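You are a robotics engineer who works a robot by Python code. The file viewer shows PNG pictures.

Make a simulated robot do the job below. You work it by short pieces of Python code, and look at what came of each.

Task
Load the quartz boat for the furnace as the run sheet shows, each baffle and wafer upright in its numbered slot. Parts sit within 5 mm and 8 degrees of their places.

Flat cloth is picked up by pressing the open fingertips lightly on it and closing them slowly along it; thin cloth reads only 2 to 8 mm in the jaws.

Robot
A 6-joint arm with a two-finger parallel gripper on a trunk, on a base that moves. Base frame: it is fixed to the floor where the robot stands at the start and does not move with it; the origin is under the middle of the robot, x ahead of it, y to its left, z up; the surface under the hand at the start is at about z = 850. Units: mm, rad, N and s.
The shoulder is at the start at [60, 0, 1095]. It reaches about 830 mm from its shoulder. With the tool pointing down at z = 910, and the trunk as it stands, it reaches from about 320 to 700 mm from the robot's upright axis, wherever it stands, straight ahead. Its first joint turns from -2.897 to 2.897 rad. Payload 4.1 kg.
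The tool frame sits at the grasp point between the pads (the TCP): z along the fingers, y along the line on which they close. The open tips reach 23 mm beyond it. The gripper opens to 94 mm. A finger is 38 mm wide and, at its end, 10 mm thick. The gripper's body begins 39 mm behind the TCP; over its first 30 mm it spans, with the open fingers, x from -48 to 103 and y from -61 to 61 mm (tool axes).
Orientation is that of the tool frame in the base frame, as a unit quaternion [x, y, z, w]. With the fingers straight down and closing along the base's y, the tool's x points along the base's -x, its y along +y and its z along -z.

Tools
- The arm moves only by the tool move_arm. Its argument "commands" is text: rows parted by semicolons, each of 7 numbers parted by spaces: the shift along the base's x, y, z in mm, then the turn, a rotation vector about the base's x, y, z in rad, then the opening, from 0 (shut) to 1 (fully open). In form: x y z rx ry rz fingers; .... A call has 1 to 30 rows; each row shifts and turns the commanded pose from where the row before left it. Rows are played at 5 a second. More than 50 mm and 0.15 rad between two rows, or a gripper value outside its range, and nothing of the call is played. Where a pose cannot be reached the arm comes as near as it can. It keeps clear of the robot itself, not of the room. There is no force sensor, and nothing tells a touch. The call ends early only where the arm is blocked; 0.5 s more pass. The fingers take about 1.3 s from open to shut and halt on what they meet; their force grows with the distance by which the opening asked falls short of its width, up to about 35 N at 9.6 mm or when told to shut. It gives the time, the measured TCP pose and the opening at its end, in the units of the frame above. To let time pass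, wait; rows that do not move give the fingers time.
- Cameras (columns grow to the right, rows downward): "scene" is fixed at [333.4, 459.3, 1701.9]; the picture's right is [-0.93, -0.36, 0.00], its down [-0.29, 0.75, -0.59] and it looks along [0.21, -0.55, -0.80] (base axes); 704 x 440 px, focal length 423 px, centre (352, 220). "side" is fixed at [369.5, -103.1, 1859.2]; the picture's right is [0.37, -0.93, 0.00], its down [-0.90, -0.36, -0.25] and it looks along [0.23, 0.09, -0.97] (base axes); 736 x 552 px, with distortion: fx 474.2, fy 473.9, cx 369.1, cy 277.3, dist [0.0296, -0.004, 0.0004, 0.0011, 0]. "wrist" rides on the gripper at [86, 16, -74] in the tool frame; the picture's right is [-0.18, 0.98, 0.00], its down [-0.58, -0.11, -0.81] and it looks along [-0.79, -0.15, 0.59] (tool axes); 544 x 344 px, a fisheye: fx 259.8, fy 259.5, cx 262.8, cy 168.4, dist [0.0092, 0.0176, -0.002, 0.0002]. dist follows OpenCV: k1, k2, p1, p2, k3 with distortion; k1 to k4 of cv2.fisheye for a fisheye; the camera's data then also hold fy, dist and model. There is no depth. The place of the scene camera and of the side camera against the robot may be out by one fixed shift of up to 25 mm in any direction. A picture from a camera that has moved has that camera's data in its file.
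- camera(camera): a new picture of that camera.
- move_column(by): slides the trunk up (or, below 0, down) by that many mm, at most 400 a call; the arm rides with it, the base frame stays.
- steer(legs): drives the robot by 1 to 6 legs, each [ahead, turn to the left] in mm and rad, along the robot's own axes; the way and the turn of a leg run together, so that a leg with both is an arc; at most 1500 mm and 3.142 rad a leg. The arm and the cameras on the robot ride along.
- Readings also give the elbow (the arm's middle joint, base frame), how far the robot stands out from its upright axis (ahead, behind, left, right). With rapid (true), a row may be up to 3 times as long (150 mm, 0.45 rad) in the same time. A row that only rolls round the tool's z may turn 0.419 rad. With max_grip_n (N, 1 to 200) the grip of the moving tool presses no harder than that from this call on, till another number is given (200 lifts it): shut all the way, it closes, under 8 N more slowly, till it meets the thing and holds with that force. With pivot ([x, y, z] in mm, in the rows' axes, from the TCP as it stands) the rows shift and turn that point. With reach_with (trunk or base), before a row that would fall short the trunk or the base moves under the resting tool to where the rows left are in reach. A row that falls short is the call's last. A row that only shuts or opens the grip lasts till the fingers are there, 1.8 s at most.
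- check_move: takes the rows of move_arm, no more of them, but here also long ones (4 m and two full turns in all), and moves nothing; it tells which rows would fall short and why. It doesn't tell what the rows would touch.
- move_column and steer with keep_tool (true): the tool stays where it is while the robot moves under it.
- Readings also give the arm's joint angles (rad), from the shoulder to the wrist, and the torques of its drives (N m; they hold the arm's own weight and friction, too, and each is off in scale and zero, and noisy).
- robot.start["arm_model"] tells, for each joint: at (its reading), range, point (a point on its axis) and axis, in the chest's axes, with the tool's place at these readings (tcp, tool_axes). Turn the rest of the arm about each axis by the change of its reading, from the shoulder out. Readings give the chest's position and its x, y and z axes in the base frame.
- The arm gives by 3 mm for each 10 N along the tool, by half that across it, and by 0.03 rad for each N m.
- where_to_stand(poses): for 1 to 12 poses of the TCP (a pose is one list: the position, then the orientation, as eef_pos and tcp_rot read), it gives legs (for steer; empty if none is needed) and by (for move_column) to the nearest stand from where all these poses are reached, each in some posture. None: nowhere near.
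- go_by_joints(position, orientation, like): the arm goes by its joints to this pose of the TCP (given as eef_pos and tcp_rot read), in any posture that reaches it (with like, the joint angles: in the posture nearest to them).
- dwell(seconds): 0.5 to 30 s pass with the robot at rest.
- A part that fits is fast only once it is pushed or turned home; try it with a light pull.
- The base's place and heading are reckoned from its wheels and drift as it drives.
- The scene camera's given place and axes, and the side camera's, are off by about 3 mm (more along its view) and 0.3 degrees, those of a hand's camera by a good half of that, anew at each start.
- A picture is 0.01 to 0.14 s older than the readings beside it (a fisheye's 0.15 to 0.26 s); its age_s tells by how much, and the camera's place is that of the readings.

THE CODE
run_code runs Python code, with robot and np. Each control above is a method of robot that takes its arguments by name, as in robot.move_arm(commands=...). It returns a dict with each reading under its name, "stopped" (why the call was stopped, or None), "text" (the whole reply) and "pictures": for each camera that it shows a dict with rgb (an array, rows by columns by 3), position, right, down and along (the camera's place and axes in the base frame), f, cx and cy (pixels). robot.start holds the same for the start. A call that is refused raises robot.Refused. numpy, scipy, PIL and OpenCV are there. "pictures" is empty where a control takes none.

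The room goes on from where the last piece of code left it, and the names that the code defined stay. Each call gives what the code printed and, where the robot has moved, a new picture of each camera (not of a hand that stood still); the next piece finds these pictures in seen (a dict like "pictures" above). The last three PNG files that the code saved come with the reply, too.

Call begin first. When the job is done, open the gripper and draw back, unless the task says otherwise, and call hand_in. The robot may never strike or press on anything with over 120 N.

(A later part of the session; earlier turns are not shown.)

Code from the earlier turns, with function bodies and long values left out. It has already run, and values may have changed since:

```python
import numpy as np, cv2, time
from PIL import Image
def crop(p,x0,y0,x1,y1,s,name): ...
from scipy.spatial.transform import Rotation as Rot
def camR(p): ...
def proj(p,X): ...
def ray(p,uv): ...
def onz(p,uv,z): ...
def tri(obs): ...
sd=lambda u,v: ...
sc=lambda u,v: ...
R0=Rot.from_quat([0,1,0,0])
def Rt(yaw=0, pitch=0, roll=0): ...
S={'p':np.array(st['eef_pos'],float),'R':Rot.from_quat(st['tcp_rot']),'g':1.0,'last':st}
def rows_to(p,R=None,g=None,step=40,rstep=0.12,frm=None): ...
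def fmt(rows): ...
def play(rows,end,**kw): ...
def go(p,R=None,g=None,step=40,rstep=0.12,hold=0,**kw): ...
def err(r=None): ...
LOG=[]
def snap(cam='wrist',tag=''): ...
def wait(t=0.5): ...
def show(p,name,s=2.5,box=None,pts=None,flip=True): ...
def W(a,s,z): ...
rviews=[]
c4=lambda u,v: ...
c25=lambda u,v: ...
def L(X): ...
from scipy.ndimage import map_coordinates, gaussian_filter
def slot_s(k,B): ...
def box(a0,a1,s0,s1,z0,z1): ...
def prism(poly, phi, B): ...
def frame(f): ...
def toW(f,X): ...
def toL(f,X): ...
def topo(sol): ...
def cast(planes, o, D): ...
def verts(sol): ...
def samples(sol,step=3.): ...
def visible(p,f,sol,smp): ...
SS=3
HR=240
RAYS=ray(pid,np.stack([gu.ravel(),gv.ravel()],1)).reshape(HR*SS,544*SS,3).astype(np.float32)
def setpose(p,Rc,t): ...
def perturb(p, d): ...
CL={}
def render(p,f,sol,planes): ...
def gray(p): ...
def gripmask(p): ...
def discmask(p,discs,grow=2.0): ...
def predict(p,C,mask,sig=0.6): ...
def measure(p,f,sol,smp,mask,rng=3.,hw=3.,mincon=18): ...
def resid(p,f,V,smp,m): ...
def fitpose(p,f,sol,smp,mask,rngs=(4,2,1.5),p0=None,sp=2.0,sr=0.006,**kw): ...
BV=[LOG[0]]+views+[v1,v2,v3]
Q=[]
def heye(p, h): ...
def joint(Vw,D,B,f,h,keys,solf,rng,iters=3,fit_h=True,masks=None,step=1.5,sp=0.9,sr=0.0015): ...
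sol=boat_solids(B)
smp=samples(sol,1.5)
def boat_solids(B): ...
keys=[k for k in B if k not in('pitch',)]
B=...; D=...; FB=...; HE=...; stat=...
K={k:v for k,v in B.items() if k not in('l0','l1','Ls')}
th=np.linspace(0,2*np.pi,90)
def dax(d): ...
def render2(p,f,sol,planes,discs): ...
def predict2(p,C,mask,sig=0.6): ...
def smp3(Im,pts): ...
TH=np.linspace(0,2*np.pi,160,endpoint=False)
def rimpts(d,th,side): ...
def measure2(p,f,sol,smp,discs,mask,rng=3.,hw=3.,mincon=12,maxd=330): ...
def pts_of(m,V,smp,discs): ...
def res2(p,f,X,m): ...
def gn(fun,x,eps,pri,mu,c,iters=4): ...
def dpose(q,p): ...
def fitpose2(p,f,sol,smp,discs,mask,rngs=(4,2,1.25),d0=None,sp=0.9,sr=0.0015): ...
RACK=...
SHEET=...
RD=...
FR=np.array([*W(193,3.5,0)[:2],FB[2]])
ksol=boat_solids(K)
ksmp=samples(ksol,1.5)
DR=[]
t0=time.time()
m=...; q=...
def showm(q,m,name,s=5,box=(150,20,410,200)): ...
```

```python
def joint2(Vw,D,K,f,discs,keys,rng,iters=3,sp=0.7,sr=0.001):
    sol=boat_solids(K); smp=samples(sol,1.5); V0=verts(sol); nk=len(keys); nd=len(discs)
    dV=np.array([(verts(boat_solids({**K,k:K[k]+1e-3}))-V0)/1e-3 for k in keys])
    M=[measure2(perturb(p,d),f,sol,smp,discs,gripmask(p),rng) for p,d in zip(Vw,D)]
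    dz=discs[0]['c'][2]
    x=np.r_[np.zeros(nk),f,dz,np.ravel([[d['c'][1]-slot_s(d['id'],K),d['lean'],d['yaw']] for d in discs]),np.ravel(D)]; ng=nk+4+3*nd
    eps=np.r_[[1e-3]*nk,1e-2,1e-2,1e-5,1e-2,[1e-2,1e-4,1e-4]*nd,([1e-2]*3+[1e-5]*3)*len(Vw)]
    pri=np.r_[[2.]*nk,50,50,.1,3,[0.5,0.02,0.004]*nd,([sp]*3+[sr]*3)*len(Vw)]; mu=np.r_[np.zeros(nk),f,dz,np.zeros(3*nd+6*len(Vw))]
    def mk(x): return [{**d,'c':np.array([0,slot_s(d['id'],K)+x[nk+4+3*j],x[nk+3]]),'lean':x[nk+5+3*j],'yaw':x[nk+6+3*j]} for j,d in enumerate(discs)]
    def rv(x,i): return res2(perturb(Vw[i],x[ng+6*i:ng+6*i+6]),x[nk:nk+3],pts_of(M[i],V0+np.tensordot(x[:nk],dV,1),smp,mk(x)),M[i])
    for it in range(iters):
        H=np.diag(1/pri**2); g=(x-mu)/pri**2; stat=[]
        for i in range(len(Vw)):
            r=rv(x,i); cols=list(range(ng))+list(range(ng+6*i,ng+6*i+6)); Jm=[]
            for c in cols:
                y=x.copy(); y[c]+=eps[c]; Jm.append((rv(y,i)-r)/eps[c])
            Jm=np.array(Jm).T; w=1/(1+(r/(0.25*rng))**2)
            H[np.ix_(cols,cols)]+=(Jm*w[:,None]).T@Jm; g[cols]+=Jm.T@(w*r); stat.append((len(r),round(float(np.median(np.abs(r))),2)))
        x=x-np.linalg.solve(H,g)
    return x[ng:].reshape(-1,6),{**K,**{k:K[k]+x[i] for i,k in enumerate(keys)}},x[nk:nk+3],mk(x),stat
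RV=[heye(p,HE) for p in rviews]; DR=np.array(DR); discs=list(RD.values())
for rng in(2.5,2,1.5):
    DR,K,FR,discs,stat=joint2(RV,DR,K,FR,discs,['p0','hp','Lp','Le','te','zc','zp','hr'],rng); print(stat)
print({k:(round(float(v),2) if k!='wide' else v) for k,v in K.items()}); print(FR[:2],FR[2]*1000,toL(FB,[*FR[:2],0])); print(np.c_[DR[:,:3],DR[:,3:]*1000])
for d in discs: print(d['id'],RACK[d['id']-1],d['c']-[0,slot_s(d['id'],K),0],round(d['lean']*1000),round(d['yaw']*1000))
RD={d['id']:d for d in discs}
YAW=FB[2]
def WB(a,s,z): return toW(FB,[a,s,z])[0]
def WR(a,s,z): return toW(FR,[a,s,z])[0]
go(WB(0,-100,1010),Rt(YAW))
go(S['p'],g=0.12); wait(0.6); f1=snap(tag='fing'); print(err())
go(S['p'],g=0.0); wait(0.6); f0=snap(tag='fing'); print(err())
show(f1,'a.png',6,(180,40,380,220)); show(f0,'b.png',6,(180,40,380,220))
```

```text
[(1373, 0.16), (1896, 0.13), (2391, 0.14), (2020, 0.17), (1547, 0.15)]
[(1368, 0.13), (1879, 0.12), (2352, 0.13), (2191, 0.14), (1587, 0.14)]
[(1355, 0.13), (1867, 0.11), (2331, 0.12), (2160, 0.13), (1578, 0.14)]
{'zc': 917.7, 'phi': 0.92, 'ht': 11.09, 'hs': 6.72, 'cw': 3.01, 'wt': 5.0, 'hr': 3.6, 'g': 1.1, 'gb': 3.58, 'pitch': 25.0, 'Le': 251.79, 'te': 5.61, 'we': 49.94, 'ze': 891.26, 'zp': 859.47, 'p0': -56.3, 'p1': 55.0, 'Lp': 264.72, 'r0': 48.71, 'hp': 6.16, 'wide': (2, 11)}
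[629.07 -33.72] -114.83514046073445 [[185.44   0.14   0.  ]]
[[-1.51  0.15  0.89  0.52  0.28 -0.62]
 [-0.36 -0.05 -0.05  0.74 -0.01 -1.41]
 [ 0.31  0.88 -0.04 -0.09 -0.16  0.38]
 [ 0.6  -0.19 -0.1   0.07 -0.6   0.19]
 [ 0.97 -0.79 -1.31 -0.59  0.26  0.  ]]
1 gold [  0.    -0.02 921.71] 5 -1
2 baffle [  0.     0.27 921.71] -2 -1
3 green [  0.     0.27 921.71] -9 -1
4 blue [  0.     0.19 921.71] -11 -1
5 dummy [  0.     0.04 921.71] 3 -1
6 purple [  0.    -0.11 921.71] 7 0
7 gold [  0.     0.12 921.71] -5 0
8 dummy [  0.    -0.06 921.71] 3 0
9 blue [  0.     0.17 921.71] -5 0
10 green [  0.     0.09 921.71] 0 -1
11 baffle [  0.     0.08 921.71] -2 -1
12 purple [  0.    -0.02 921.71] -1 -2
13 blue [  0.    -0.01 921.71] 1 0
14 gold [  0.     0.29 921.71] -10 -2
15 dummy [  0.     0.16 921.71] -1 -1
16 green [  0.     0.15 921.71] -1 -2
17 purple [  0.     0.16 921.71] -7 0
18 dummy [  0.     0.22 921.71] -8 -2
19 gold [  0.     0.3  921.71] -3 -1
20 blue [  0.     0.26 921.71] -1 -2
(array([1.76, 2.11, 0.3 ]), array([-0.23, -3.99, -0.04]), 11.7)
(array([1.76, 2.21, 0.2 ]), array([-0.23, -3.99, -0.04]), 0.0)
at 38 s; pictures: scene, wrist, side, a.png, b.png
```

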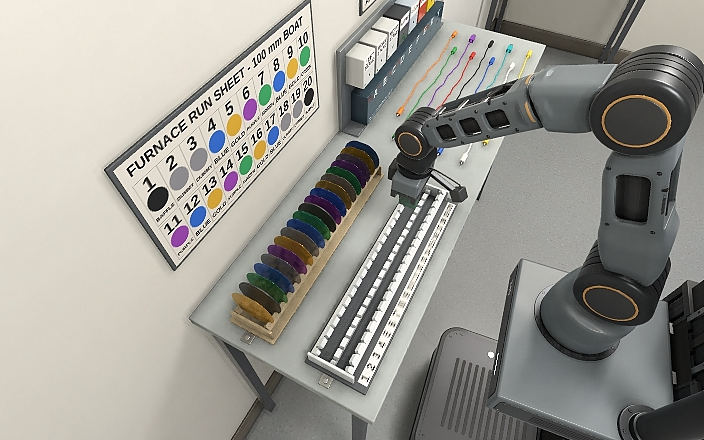

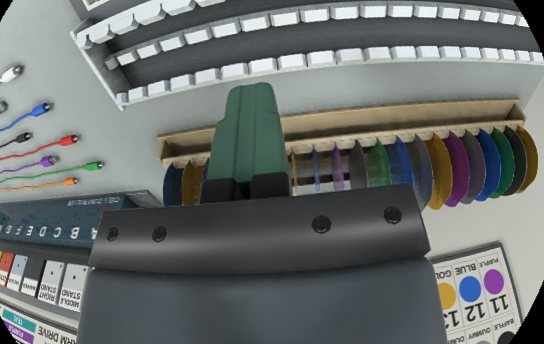

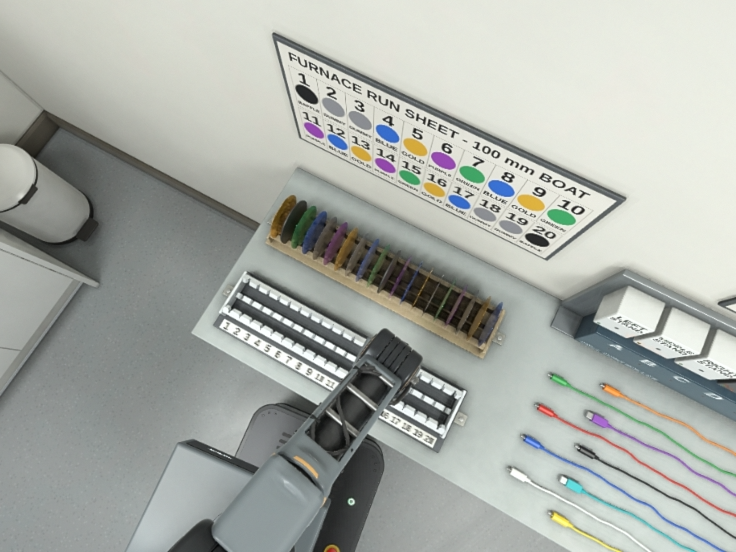

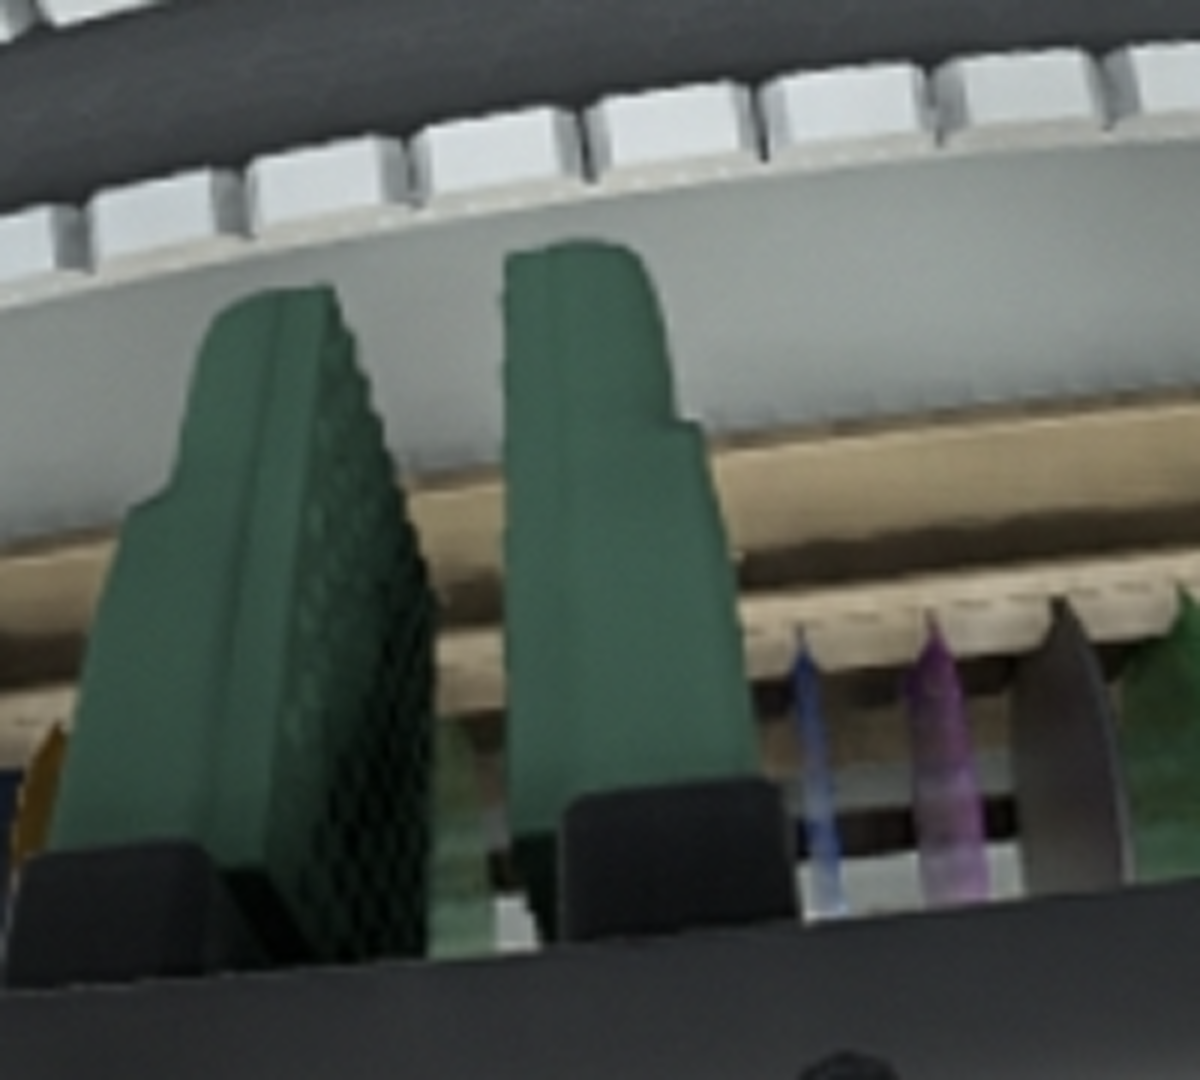

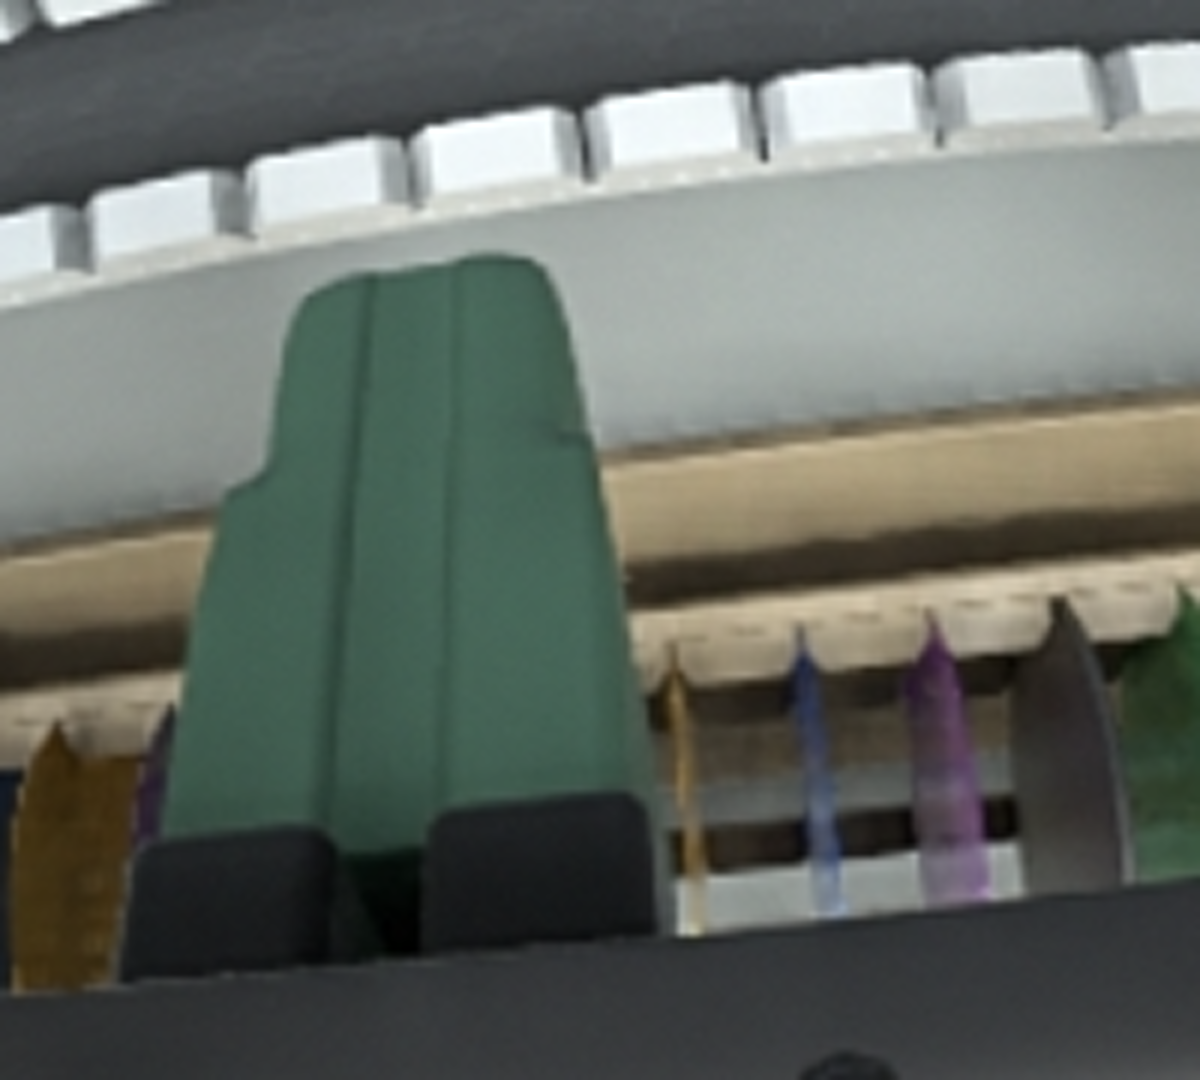

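```python
Ts=[];Rs=[]
for p in LOG:
    Rtool=Rot.from_quat(p['quat']).as_matrix(); Ts.append(Rtool.T@(p['position']-p['eef'])); Rs.append(camR(p)@Rtool)
Tn=np.mean(Ts,0); Rn=Rot.from_matrix(np.array(Rs)).mean().as_matrix(); print(Tn,np.std(Ts,0)); print(np.round(Rn,4).tolist())
ptool=heye(setpose(f0,Rn,Tn),HE); print(ptool['position'])
c6=lambda u,v:(180+(u+.5)/6-.5,40+(v+.5)/6-.5)
def onx(p,uv,x):
    d=ray(p,uv); t=(x-p['position'][0])/d[:,0]; return (p['position']+d*t[:,None])[0]
for nm,pts in [('shut',[(374,276),(456,263),(352,500),(447,480),(330,815),(440,790),(298,305),(548,272),(272,462),(562,432),(225,497),(588,437),(168,835),(615,790),(135,855),(640,800)]),
               ('12',[(330,287),(506,255),(268,865),(513,835),(215,320),(645,262),(172,485),(675,420),(128,510),(700,427),(55,848),(757,775)])]:
    print(nm)
    for u in pts: print(u,onx(ptool,c6(*u),19))
print('open',onx(ptool,c25(388,262),19),onx(ptool,c25(892,180),19),onx(ptool,c25(461,378),-19))
print(tri([(setpose(ptool,camR(ptool),ptool['position']+[0,-47.15,0]),c25(892,180)),(setpose(ptool,camR(ptool),ptool['position']+[0,47.15,0]),c25(388,262)),(setpose(ptool,camR(ptool),ptool['position']+[0,-5.85,0]),c6(506,255)),(setpose(ptool,camR(ptool),ptool['position']+[0,5.85,0]),c6(330,287))]))
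```

```text
[ 85.86  17.61 -74.89] [0.94 1.2  0.68]
[[-0.1848, 0.9828, -0.0003], [-0.5812, -0.1095, -0.8064], [-0.7925, -0.1488, 0.5914]]
[ 83.93  19.45 -74.71]
shut
(374, 276) [19.   -2.13 19.7 ]
(456, 263) [19.    4.03 19.63]
(352, 500) [19.   -2.17 -4.28]
(447, 480) [19.    3.9  -3.73]
(330, 815) [ 19.    -1.94 -28.2 ]
(440, 790) [ 19.     4.01 -27.37]
(298, 305) [19.   -7.75 17.69]
(548, 272) [19.   10.74 16.74]
(272, 462) [19.   -7.93  0.55]
(562, 432) [19.   11.22 -0.74]
(225, 497) [ 19.   -10.86  -2.13]
(588, 437) [19.   12.84 -1.54]
(168, 835) [ 19.   -11.15 -28.36]
(615, 790) [ 19.    13.21 -28.59]
(135, 855) [ 19.   -12.96 -29.46]
(640, 800) [ 19.    14.46 -29.39]
12
(330, 287) [19.   -5.44 19.26]
(506, 255) [19.    7.73 19.66]
(268, 865) [ 19.    -5.16 -30.98]
(513, 835) [ 19.     7.88 -30.69]
(215, 320) [ 19.   -14.2   17.73]
(645, 262) [19.   17.65 16.31]
(172, 485) [ 19.   -14.86  -0.08]
(675, 420) [19.   18.35 -1.  ]
(128, 510) [ 19.   -17.74  -1.81]
(700, 427) [19.   19.84 -1.95]
(55, 848) [ 19.   -18.   -28.42]
(757, 775) [ 19.    20.51 -28.64]
open [ 19.   -46.05  18.94] [19.   48.5  19.45] [-19.   -47.02  20.55]
(array([19.43,  1.26, 18.7 ]), [array([0.3, 0.1]), array([-0.3, -0.4]), array([-1.6,  0.7]), array([ 1.5, -0.4])])
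at 38 s; pictures: none, as the robot has not moved
```

```python
RCG=camR(ptool); TCG=ptool['position']-np.array([0,1.2,0])
def Gpose(q):
    R=camR(q).T@RCG; return q['position']-R@TCG,R
def gripmask(p):
    m=np.zeros((344,544),np.uint8)
    cv2.fillPoly(m,[np.array([(86,344),(86,206),(200,200),(300,192),(415,178),(440,250),(460,344)])],1)
    pt=setpose(p,RCG,TCG); w=p['width']/2
    for sg in(-1,1):
        for (z0,z1,t) in[(-2,21.5,10),(-30,-1,12.5),(-42,-28,14.5)]:
            V,_=box(-19.5,20.5,sg*w,sg*(w+t),z0,z1); Vs=np.vstack([V[i]*(1-s)+V[j]*s for i in range(8) for j in range(i) for s in(0,.5,1)])
            cv2.fillConvexPoly(m,cv2.convexHull(np.round(proj(pt,Vs)).astype(np.int32)),1)
    m=cv2.dilate(m,np.ones((3,3),np.uint8))
    uu,vv=np.meshgrid(np.arange(544),np.arange(344)); m[np.hypot(uu-262.8,vv-168.4)>285]=1
    return m[:HR]>0
bsol=boat_solids(B); bsmp=samples(bsol,1.5); ksol=boat_solids(K); ksmp=samples(ksol,1.5)
BD={}
def tiltof(f,R): # tool rotation error against straight down in frame f, mrad about (a,s,z)
    Rf,_=frame(f); return Rot.from_matrix(Rf.T@R@R0.as_matrix().T).as_rotvec()*1000
def locate(which,extra=None,rngs=(3,1.5,1.25),p=None):
    if p is None: wait(0.5); p=snap(tag=which)
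    f,sol,smp,ds=(FB,bsol,bsmp,BD) if which=='boat' else (FR,ksol,ksmp,RD)
    mask=gripmask(p)
    if extra is not None: mask=mask|extra
    q,d,m,e=fitpose2(heye(p,HE),f,sol,smp,list(ds.values()),mask,rngs=rngs)
    g,R=Gpose(q); return dict(p=p,q=q,d=d,m=m,e=e,g=toL(f,g)[0],R=R,tilt=tiltof(f,R),f=f)
def rep(l,tag=''):
    c=toL(l['f'],l['p']['cmd'][0])[0]
    print(tag,'G',l['g'],'G-cmd',l['g']-c,'read-cmd',toL(l['f'],l['p']['eef'])[0]-c,'tilt',np.round(l['tilt'],1),'d',l['d'][:3],l['e'])
for a,s,z in [(0,-87.5,1000),(0,-88.5,1000),(0,-89.5,1000),(0,-88.5,1000),(0,-88.5,990),(0,-88.5,980),(0,-88.5,965),(0,-88,965),(0,-87.5,965),(1,-87.5,965),(1,-87.5,1000)]:
    go(WB(a,s,z),Rt(YAW),step=10); l=locate('boat'); rep(l,str((a,s,z)))
showm(l['q'],l['m'],'a.png',2.5,(0,0,544,240))
```

```text
(0, -87.5, 1000) G [   1.84  -85.45 1000.61] G-cmd [1.84 2.05 0.61] read-cmd [ 1.7   0.48 -0.2 ] tilt [-0.2 -2.7 -1.1] d [ 0.82 -0.06 -0.34] (3316, 0.18)
(0, -88.5, 1000) G [   2.38  -86.27 1000.71] G-cmd [2.38 2.23 0.71] read-cmd [1.49 0.66 1.4 ] tilt [-0.7 -3.1 -1.5] d [-1.15 -0.56 -0.38] (3439, 0.18)
(0, -89.5, 1000) G [   2.33  -87.41 1000.45] G-cmd [2.33 2.09 0.45] read-cmd [ 2.74  0.39 -0.4 ] tilt [-0.  -3.  -0.9] d [ 0.05 -0.38  1.87] (3294, 0.18)
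(0, -88.5, 1000) G [  1.86 -86.47 999.37] G-cmd [ 1.86  2.03 -0.63] read-cmd [ 1.73  0.28 -1.5 ] tilt [ 0.  -2.  -0.7] d [ 0.57 -0.73  0.39] (3214, 0.17)
(0, -88.5, 990) G [  1.01 -87.95 990.32] G-cmd [1.01 0.55 0.32] read-cmd [ 1.45 -0.76  1.1 ] tilt [-0.1 -2.1 -0.7] d [0.64 0.21 0.22] (3378, 0.18)
(0, -88.5, 980) G [  1.48 -88.86 979.78] G-cmd [ 1.48 -0.36 -0.22] read-cmd [ 1.9  -2.92  0.1 ] tilt [ 0.2 -1.9 -0.8] d [ 0.02  1.84 -0.39] (3284, 0.16)
(0, -88.5, 965) G [  1.58 -88.75 964.04] G-cmd [ 1.58 -0.25 -0.96] read-cmd [ 0.94 -0.72 -1.6 ] tilt [ 0.  -0.8 -0.9] d [-0.68 -0.56  0.66] (3502, 0.15)
(0, -88, 965) G [  1.08 -87.86 963.99] G-cmd [ 1.08  0.14 -1.01] read-cmd [ 0.18 -0.7  -1.7 ] tilt [ 0.  -1.2 -0.9] d [ 1.19 -1.22  0.08] (3525, 0.16)
(0, -87.5, 965) G [  0.57 -86.92 963.95] G-cmd [ 0.57  0.58 -1.05] read-cmd [ 0.57 -0.25 -0.6 ] tilt [-0.2 -1.8 -1.1] d [0.75 0.01 0.39] (3569, 0.16)
(1, -87.5, 965) G [  2.09 -86.29 963.92] G-cmd [ 1.09  1.21 -1.08] read-cmd [ 0.37  0.75 -1.6 ] tilt [ 0.1  0.2 -0.8] d [ 0.37 -0.39  0.72] (3544, 0.17)
(1, -87.5, 1000) G [   1.17  -87.59 1000.13] G-cmd [ 0.17 -0.09  0.13] read-cmd [ 0.79 -1.22  0.4 ] tilt [ 0.1 -1.5 -0.8] d [ 0.39  0.44 -0.31] (3257, 0.18)
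at 51 s; pictures: scene, wrist, side, a.png
```

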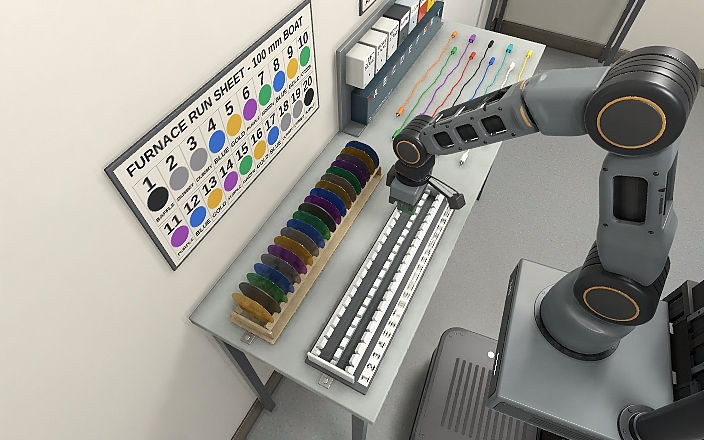

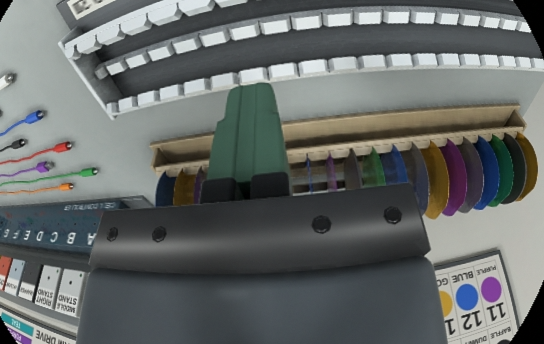

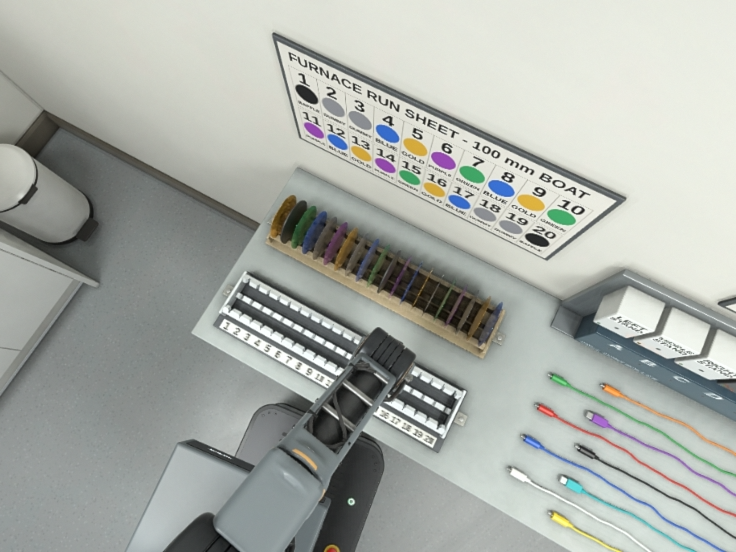

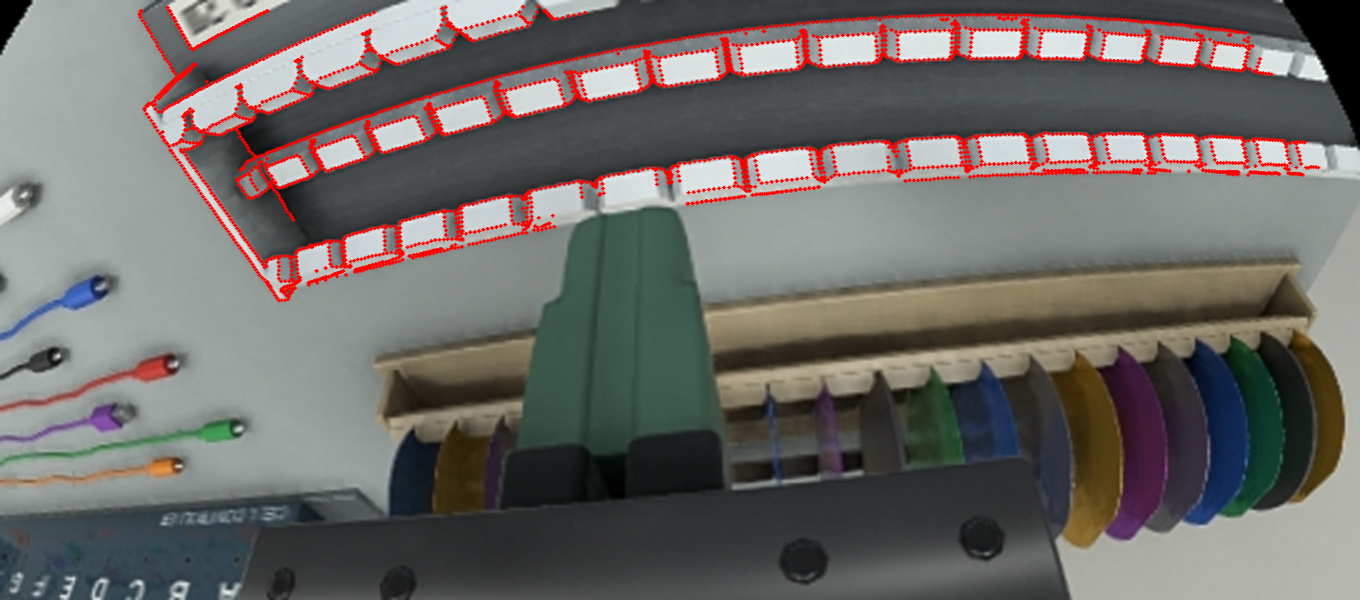

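```python
def short(l,tag=''):
    c=toL(l['f'],l['p']['cmd'][0])[0]; print(tag,'t',S['last']['time'],'G-cmd',l['g']-c,'tilt',np.round(l['tilt'],1))
wait(3); short(locate('boat',rngs=(3,1.25)),'dwell')
for i in range(3):
    go(S['p'],hold=0); short(locate('boat',rngs=(3,1.25)),'zero row')
go(S['p'],hold=10); short(locate('boat',rngs=(3,1.25)),'10 zero rows')
for z,stp in [(985,30),(965,30),(985,30),(965,30),(985,3),(965,3),(985,3),(965,3)]:
    go(WB(1,-87.5,z),step=stp); short(locate('boat',rngs=(3,1.25)),str((z,stp)))
```

```text
dwell t 54.0 G-cmd [ 0.21 -0.15  0.09] tilt [ 0.3 -1.9 -0.9]
zero row t 54.8 G-cmd [ 0.24 -0.14  0.1 ] tilt [ 0.3 -1.9 -0.9]
zero row t 55.6 G-cmd [ 0.23 -0.16  0.1 ] tilt [ 0.3 -1.9 -0.9]
zero row t 56.4 G-cmd [ 0.22 -0.15  0.09] tilt [ 0.3 -1.9 -0.9]
10 zero rows t 59.2 G-cmd [ 0.23 -0.14  0.1 ] tilt [ 0.3 -1.9 -0.9]
(985, 30) t 60.4 G-cmd [-0.35  0.67 -1.3 ] tilt [ 0.4 -2.4 -0.6]
(965, 30) t 61.5 G-cmd [ 0.06  2.57 -1.42] tilt [ 0.1 -1.7 -1. ]
(985, 30) t 62.6 G-cmd [-0.7   2.57 -1.68] tilt [-0.2 -2.6 -0.8]
(965, 30) t 63.7 G-cmd [-0.35  3.13 -1.61] tilt [ 0.2 -1.1 -1. ]
(985, 3) t 65.8 G-cmd [ 0.97  0.21 -0.87] tilt [-0.1 -1.6 -0.9]
(965, 3) t 68.1 G-cmd [ 0.06  1.16 -0.97] tilt [-0.  -1.4 -0.9]
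(985, 3) t 70.4 G-cmd [-0.21  1.33 -0.71] tilt [-0.1 -4.3 -1.1]
(965, 3) t 72.6 G-cmd [-0.68  0.11 -1.04] tilt [ 0.2 -1.5 -1. ]
at 73 s; pictures: scene, wrist, side
```

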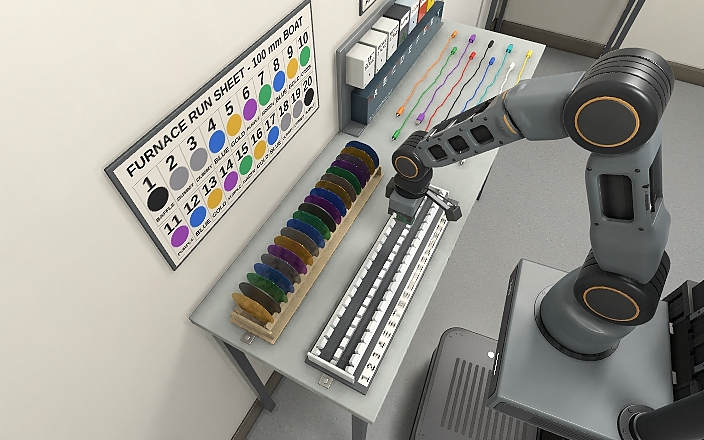

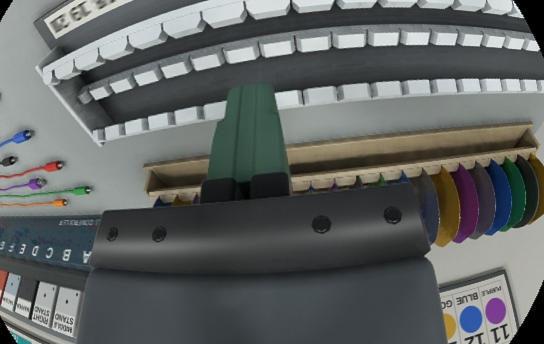

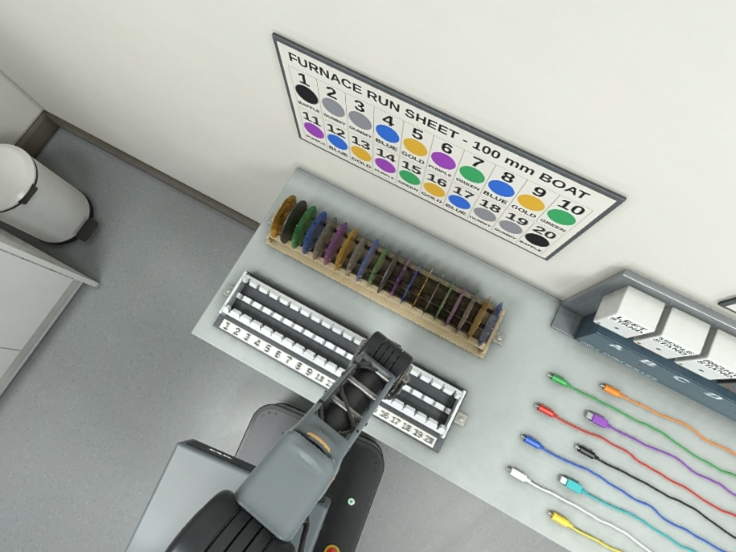

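```python
def col(by):
    r=robot.move_column(by=by); S['last']=r; S['p']=S['p']+[0,0,by]
    if r['stopped']: print('STOPPED',r['text']); raise RuntimeError('stopped')
    return r
for by in(20,-20,20,-10,-5,-3,-2):
    r=col(by); short(locate('boat',rngs=(3,1.25)),str(by))
print(r['text'])
go(S['p']); short(locate('boat',rngs=(3,1.25)),'zero row')
go(S['p']+[0,0,0.5]); short(locate('boat',rngs=(3,1.25)),'.5 row')
```

```text
20 t 74.0 G-cmd [-0.47  0.22 -0.92] tilt [ 0.1 -0.1 -0.9]
-20 t 75.4 G-cmd [-0.4   0.22 -1.31] tilt [-0.1  0.  -0.9]
20 t 76.8 G-cmd [-0.55  0.27 -1.19] tilt [ 0.2 -1.9 -0.7]
-10 t 78.0 G-cmd [-0.37  0.23 -1.44] tilt [ 0.3 -1.9 -0.9]
-5 t 79.2 G-cmd [-0.44  0.26 -1.05] tilt [-0.1 -1.2 -0.9]
-3 t 80.4 G-cmd [-0.43  0.23 -1.2 ] tilt [ 0.2 -1.5 -1. ]
-2 t 81.6 G-cmd [-0.41  0.27 -1.46] tilt [-0.1 -1.  -0.8]
time: 81.1
eef_pos: [435.1, -101.9, 964.4]
tcp_rot: [0.057, 0.998, 0.0, 0.002]
width: 0.0
joint angles: [0.264, 0.361, 0.0, 2.086, 0.002, 0.689, -0.148]
joint torques: [0.15, -11.94, -0.05, -4.64, 0.14, -0.12, -0.1]
elbow: [196.9, -40.6, 1375.2]
trunk travel left (down, up): [-525.0, 65.0]
robot x, y, heading: [2.0, 1.6, 0.001]
stands out: [487.0, 255.0, 273.0, 268.0]
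chest position: [-1.2, -0.4, 1097.5]
chest axes: [[1.0, 0.0, 0.0], [0.0, 1.0, 0.0], [0.0, 0.0, 1.0]]
zero row t 82.4 G-cmd [-0.4   0.27 -1.43] tilt [-0.1 -1.2 -0.8]
.5 row t 83.3 G-cmd [-0.25  0.38 -0.93] tilt [-0.3  0.1 -0.9]
at 83 s; pictures: scene, wrist, side
```

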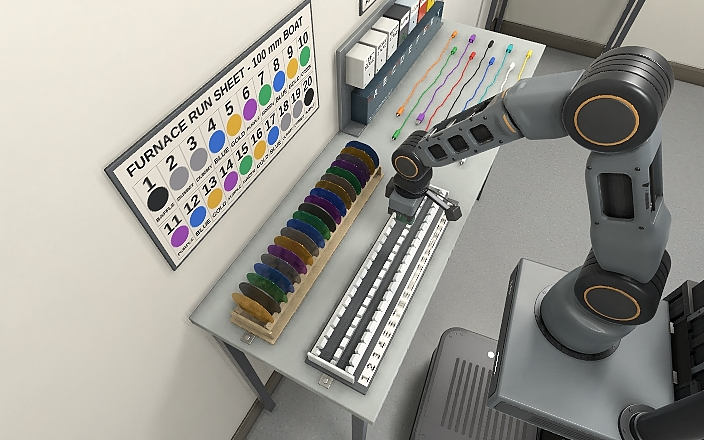

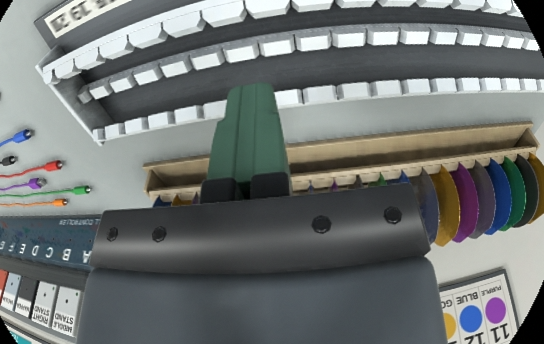

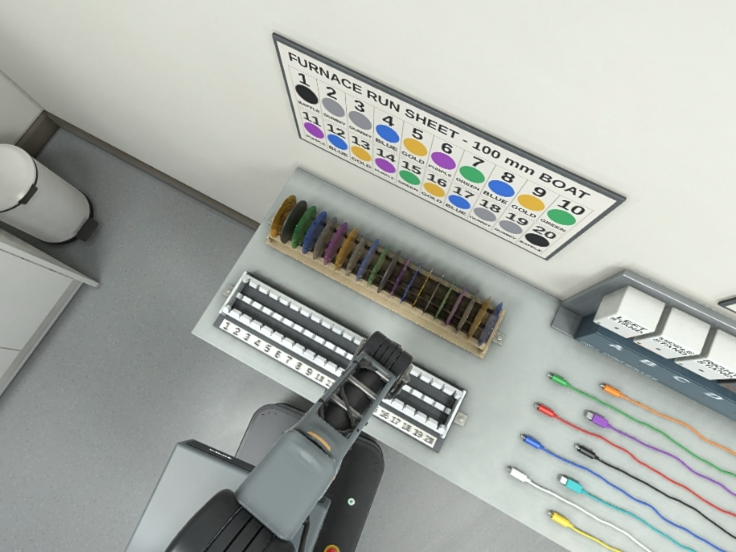

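```python
print('wall',toL(FR,onz(RV[0],[c25(828,393),c25(700,415)],852)))
go(WB(0,-87.5,1000),g=0.15); col(40)
rows,end=rows_to(WR(0,slot_s(1,K),1020),Rt(FR[2])); r2,_=rows_to(WR(0,slot_s(1,K),1005),frm=end)
print(robot.check_move(commands=fmt(rows+r2))['text'])
def Pt(l,xyz): return toL(l['f'],Gpose(l['q'])[0]+l['R']@np.array(xyz,float))[0]
def align(which,a,s,pt=(0,0,60),tol=0.2,tola=0.6,extra=None,maxit=7,verbose=True):
    Rf,_=frame(FB if which=='boat' else FR)
    for it in range(maxit):
        l=locate(which,extra); X=Pt(l,pt); e=np.array([a-X[0],s-X[1],0]); l['err']=e; l['X']=X
        if verbose: print('  ',which,'err',e[:2],'z %.2f'%l['g'][2],'tilt',np.round(l['tilt'],1),l['e'])
        if l['e'][0]<500 or l['e'][1]>0.4 or np.abs(e).max()>6: raise RuntimeError('doubtful fit')
        rot=np.array([-l['tilt'][0] if abs(l['tilt'][0])>3 else 0,0,-l['tilt'][2] if abs(l['tilt'][2])>3 else 0])/1000
        if abs(e[1])<tol and abs(e[0])<tola and not rot.any(): return l
        if abs(e[0])<tola*0.6: e[0]=0
        dR=Rot.from_rotvec(Rf@rot); arm=l['R']@np.array(pt,float)
        go(S['p']+Rf@e-(dR.apply(arm)-arm),dR*S['R'])
    raise RuntimeError('no alignment')
go(WR(0,slot_s(2,K),1030),Rt(FR[2])); go(WR(0,slot_s(2,K),1005),step=15)
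l=align('rack',0,slot_s(2,K)); print(S['last']['joint angles'],S['last']['width'])
showm(l['q'],l['m'],'a.png',2.5,(0,0,544,240))
```

```text
wall [[141.55 298.84 852.  ]
 [149.54 211.52 852.  ]]
every row is in reach
   rack err [-2.1  -2.36] z 1000.69 tilt [-0.  -3.6 -0.6] (902, 0.16)
   rack err [0.77 0.31] z 1001.28 tilt [-0.6 -5.1 -0.2] (1015, 0.15)
   rack err [0.05 1.14] z 1001.70 tilt [-1.7 -3.3 -0.6] (1014, 0.14)
   rack err [ 0.89 -0.31] z 1001.80 tilt [-0.8 -5.5  0.1] (938, 0.15)
   rack err [-0.66  0.16] z 1001.74 tilt [-0.4 -5.1 -0.5] (951, 0.15)
   rack err [ 0.85 -0.5 ] z 1002.60 tilt [-0.9 -3.9 -0.1] (966, 0.13)
   rack err [-0.59  0.01] z 1002.68 tilt [-0.3 -3.6  0.2] (937, 0.15)
[-0.288, 1.049, 0.0, 0.86, -0.002, 1.227, 0.403] 14.0
at 95 s; pictures: scene, wrist, side, a.png
```

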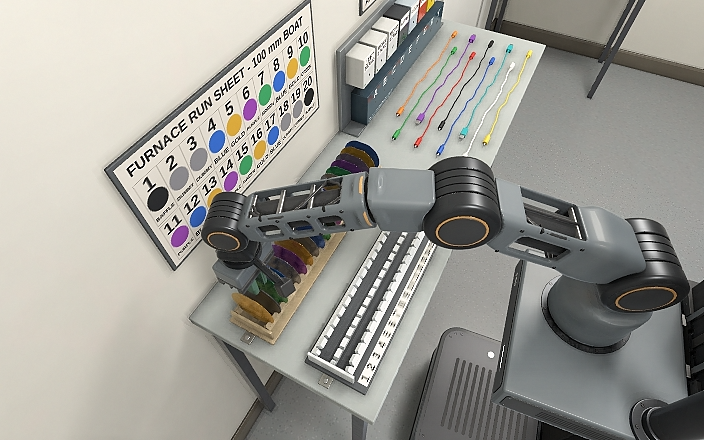

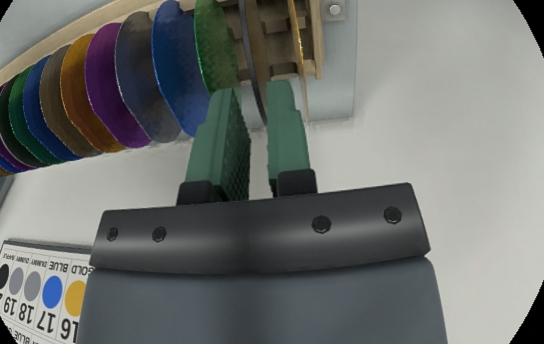

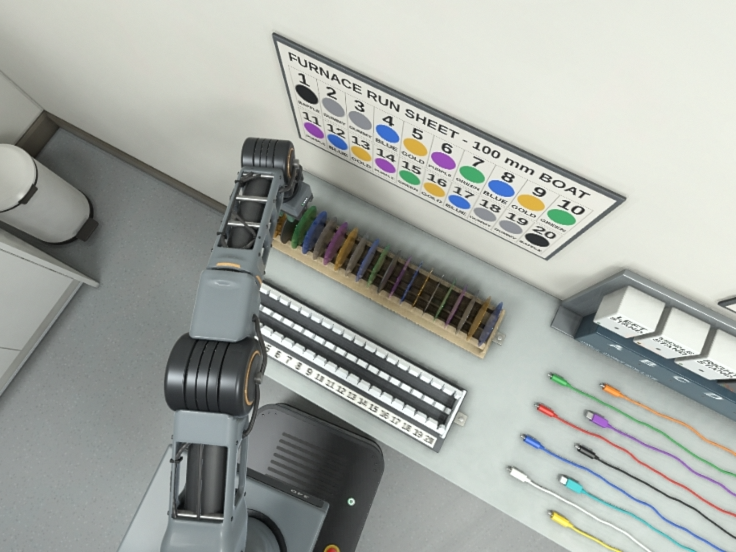

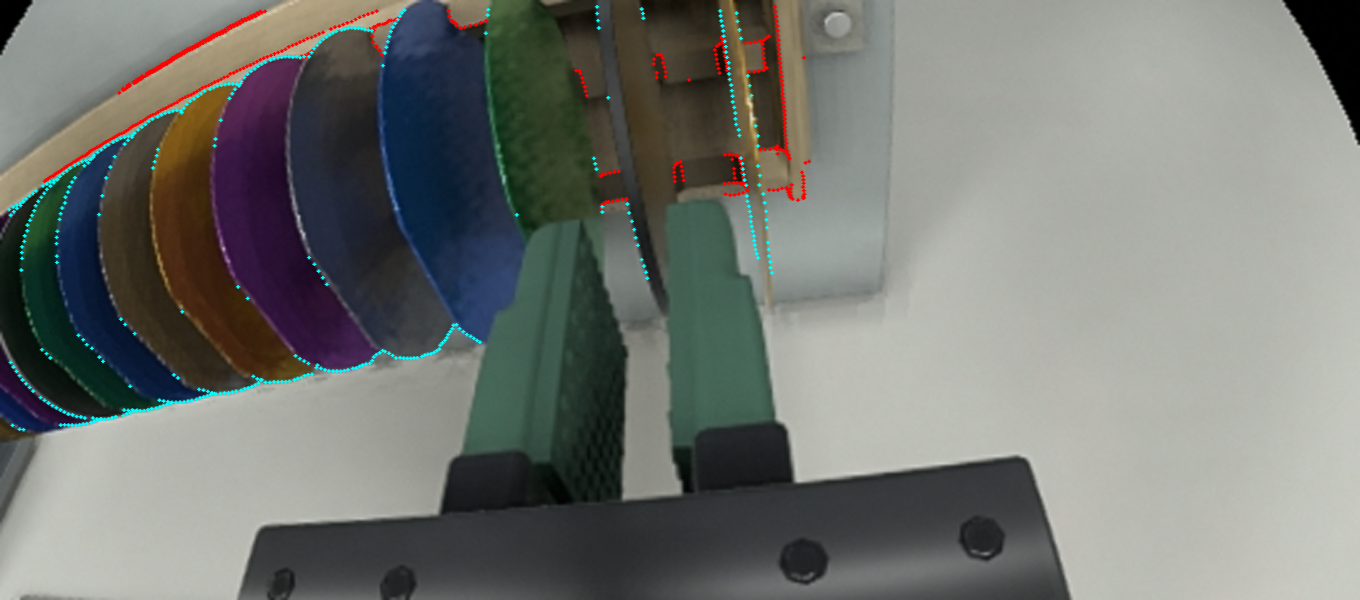

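```python
ZG=965.
dz=round(ZG-l['g'][2],1); col(-20); l=locate('rack'); print(Pt(l,(0,0,60)),l['g'],l['tilt'],l['e'])
col(dz+20); l=locate('rack'); print(Pt(l,(0,0,60)),l['g'],l['tilt'],l['e'],S['last']['trunk travel left (down, up)'])
showm(l['q'],l['m'],'a.png',4,(120,0,440,220))
```

```text
[  0.22 212.5  923.01] [  0.02 212.51 983.01] [-0.19 -3.39 -0.51] (1011, 0.13)
[  0.19 212.41 905.88] [ -0.03 212.42 965.88] [-0.21 -3.6  -1.38] (1010, 0.14) [-527.0, 63.0]
at 98 s; pictures: scene, wrist, side, a.png
```

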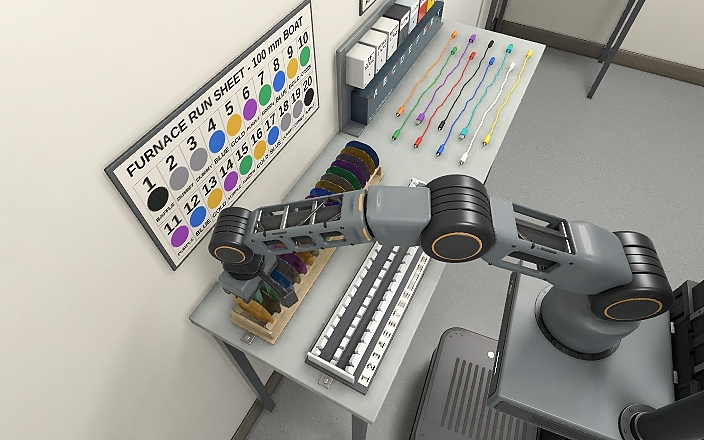

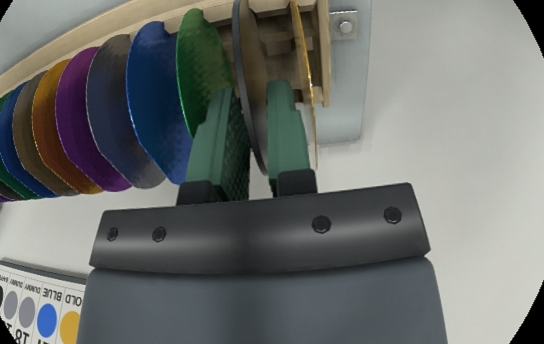

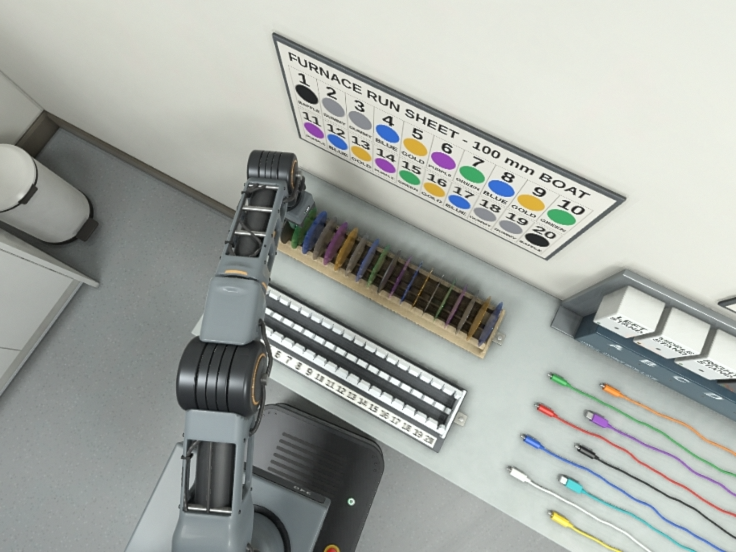

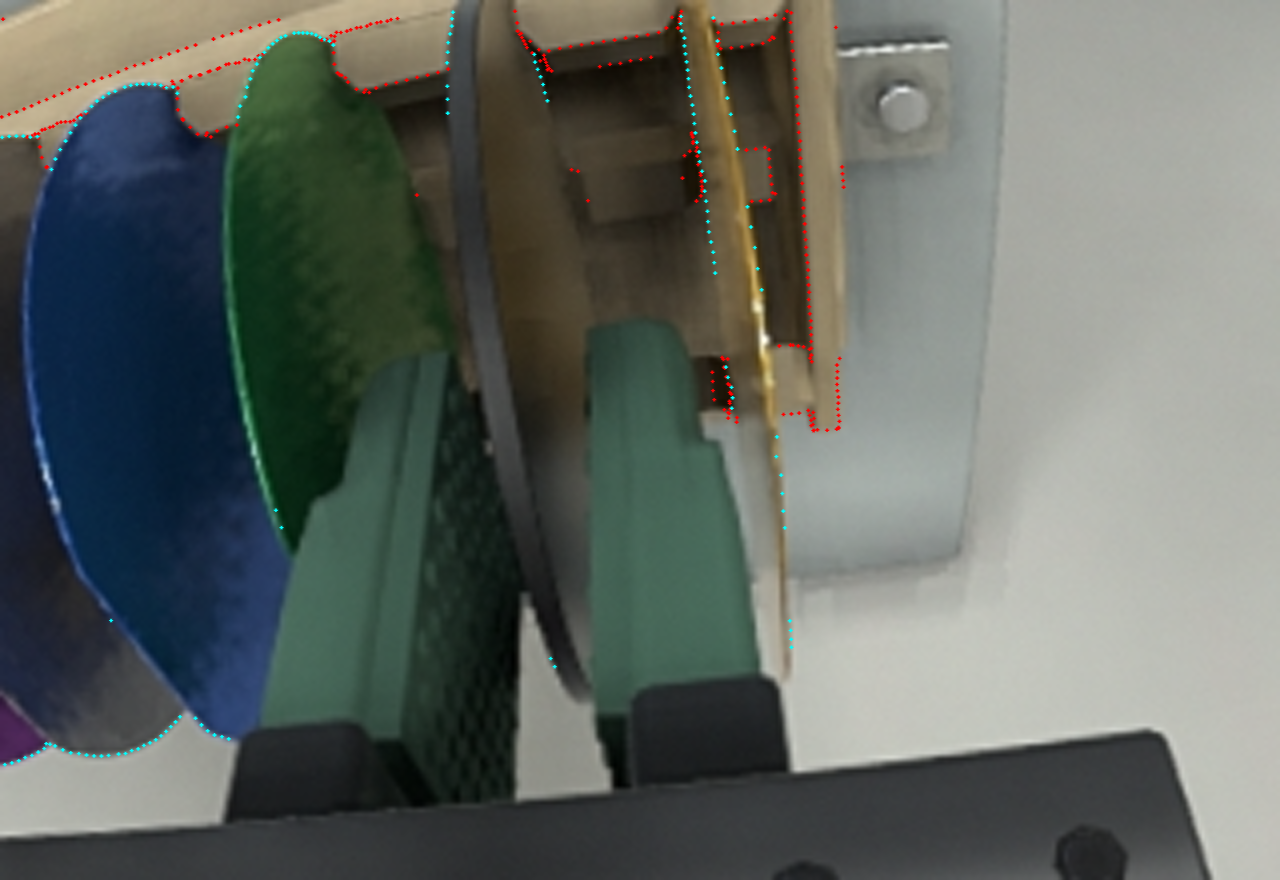

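```python
lg=l
go(S['p'],g=0.0,hold=2,max_grip_n=15); l=locate('rack'); print(S['last']['width'],Pt(l,(0,0,60)),l['g'],l['tilt'],l['e']); lc=l
show(l['p'],'a.png',4,(120,0,440,220))
def held_from(l,d):
    g,R=Gpose(l['q']); c=R.T@(toW(l['f'],d['c'])[0]-g); return c
print('disc centre in G',held_from(l,RD[2]))
col(8); wait(0.5); print(S['last']['width']); col(30); wait(0.5); p=snap(tag='held'); print(S['last']['width'])
show(p,'b.png',4,(120,0,440,220))
```

```text
2.6 [  0.24 212.25 905.8 ] [  0.11 212.16 965.8 ] [ 1.47 -2.31 -1.75] (1046, 0.14)
disc centre in G [ 0.21  0.54 44.09]
2.6
2.6
at 103 s; pictures: scene, wrist, side, a.png, b.png
```

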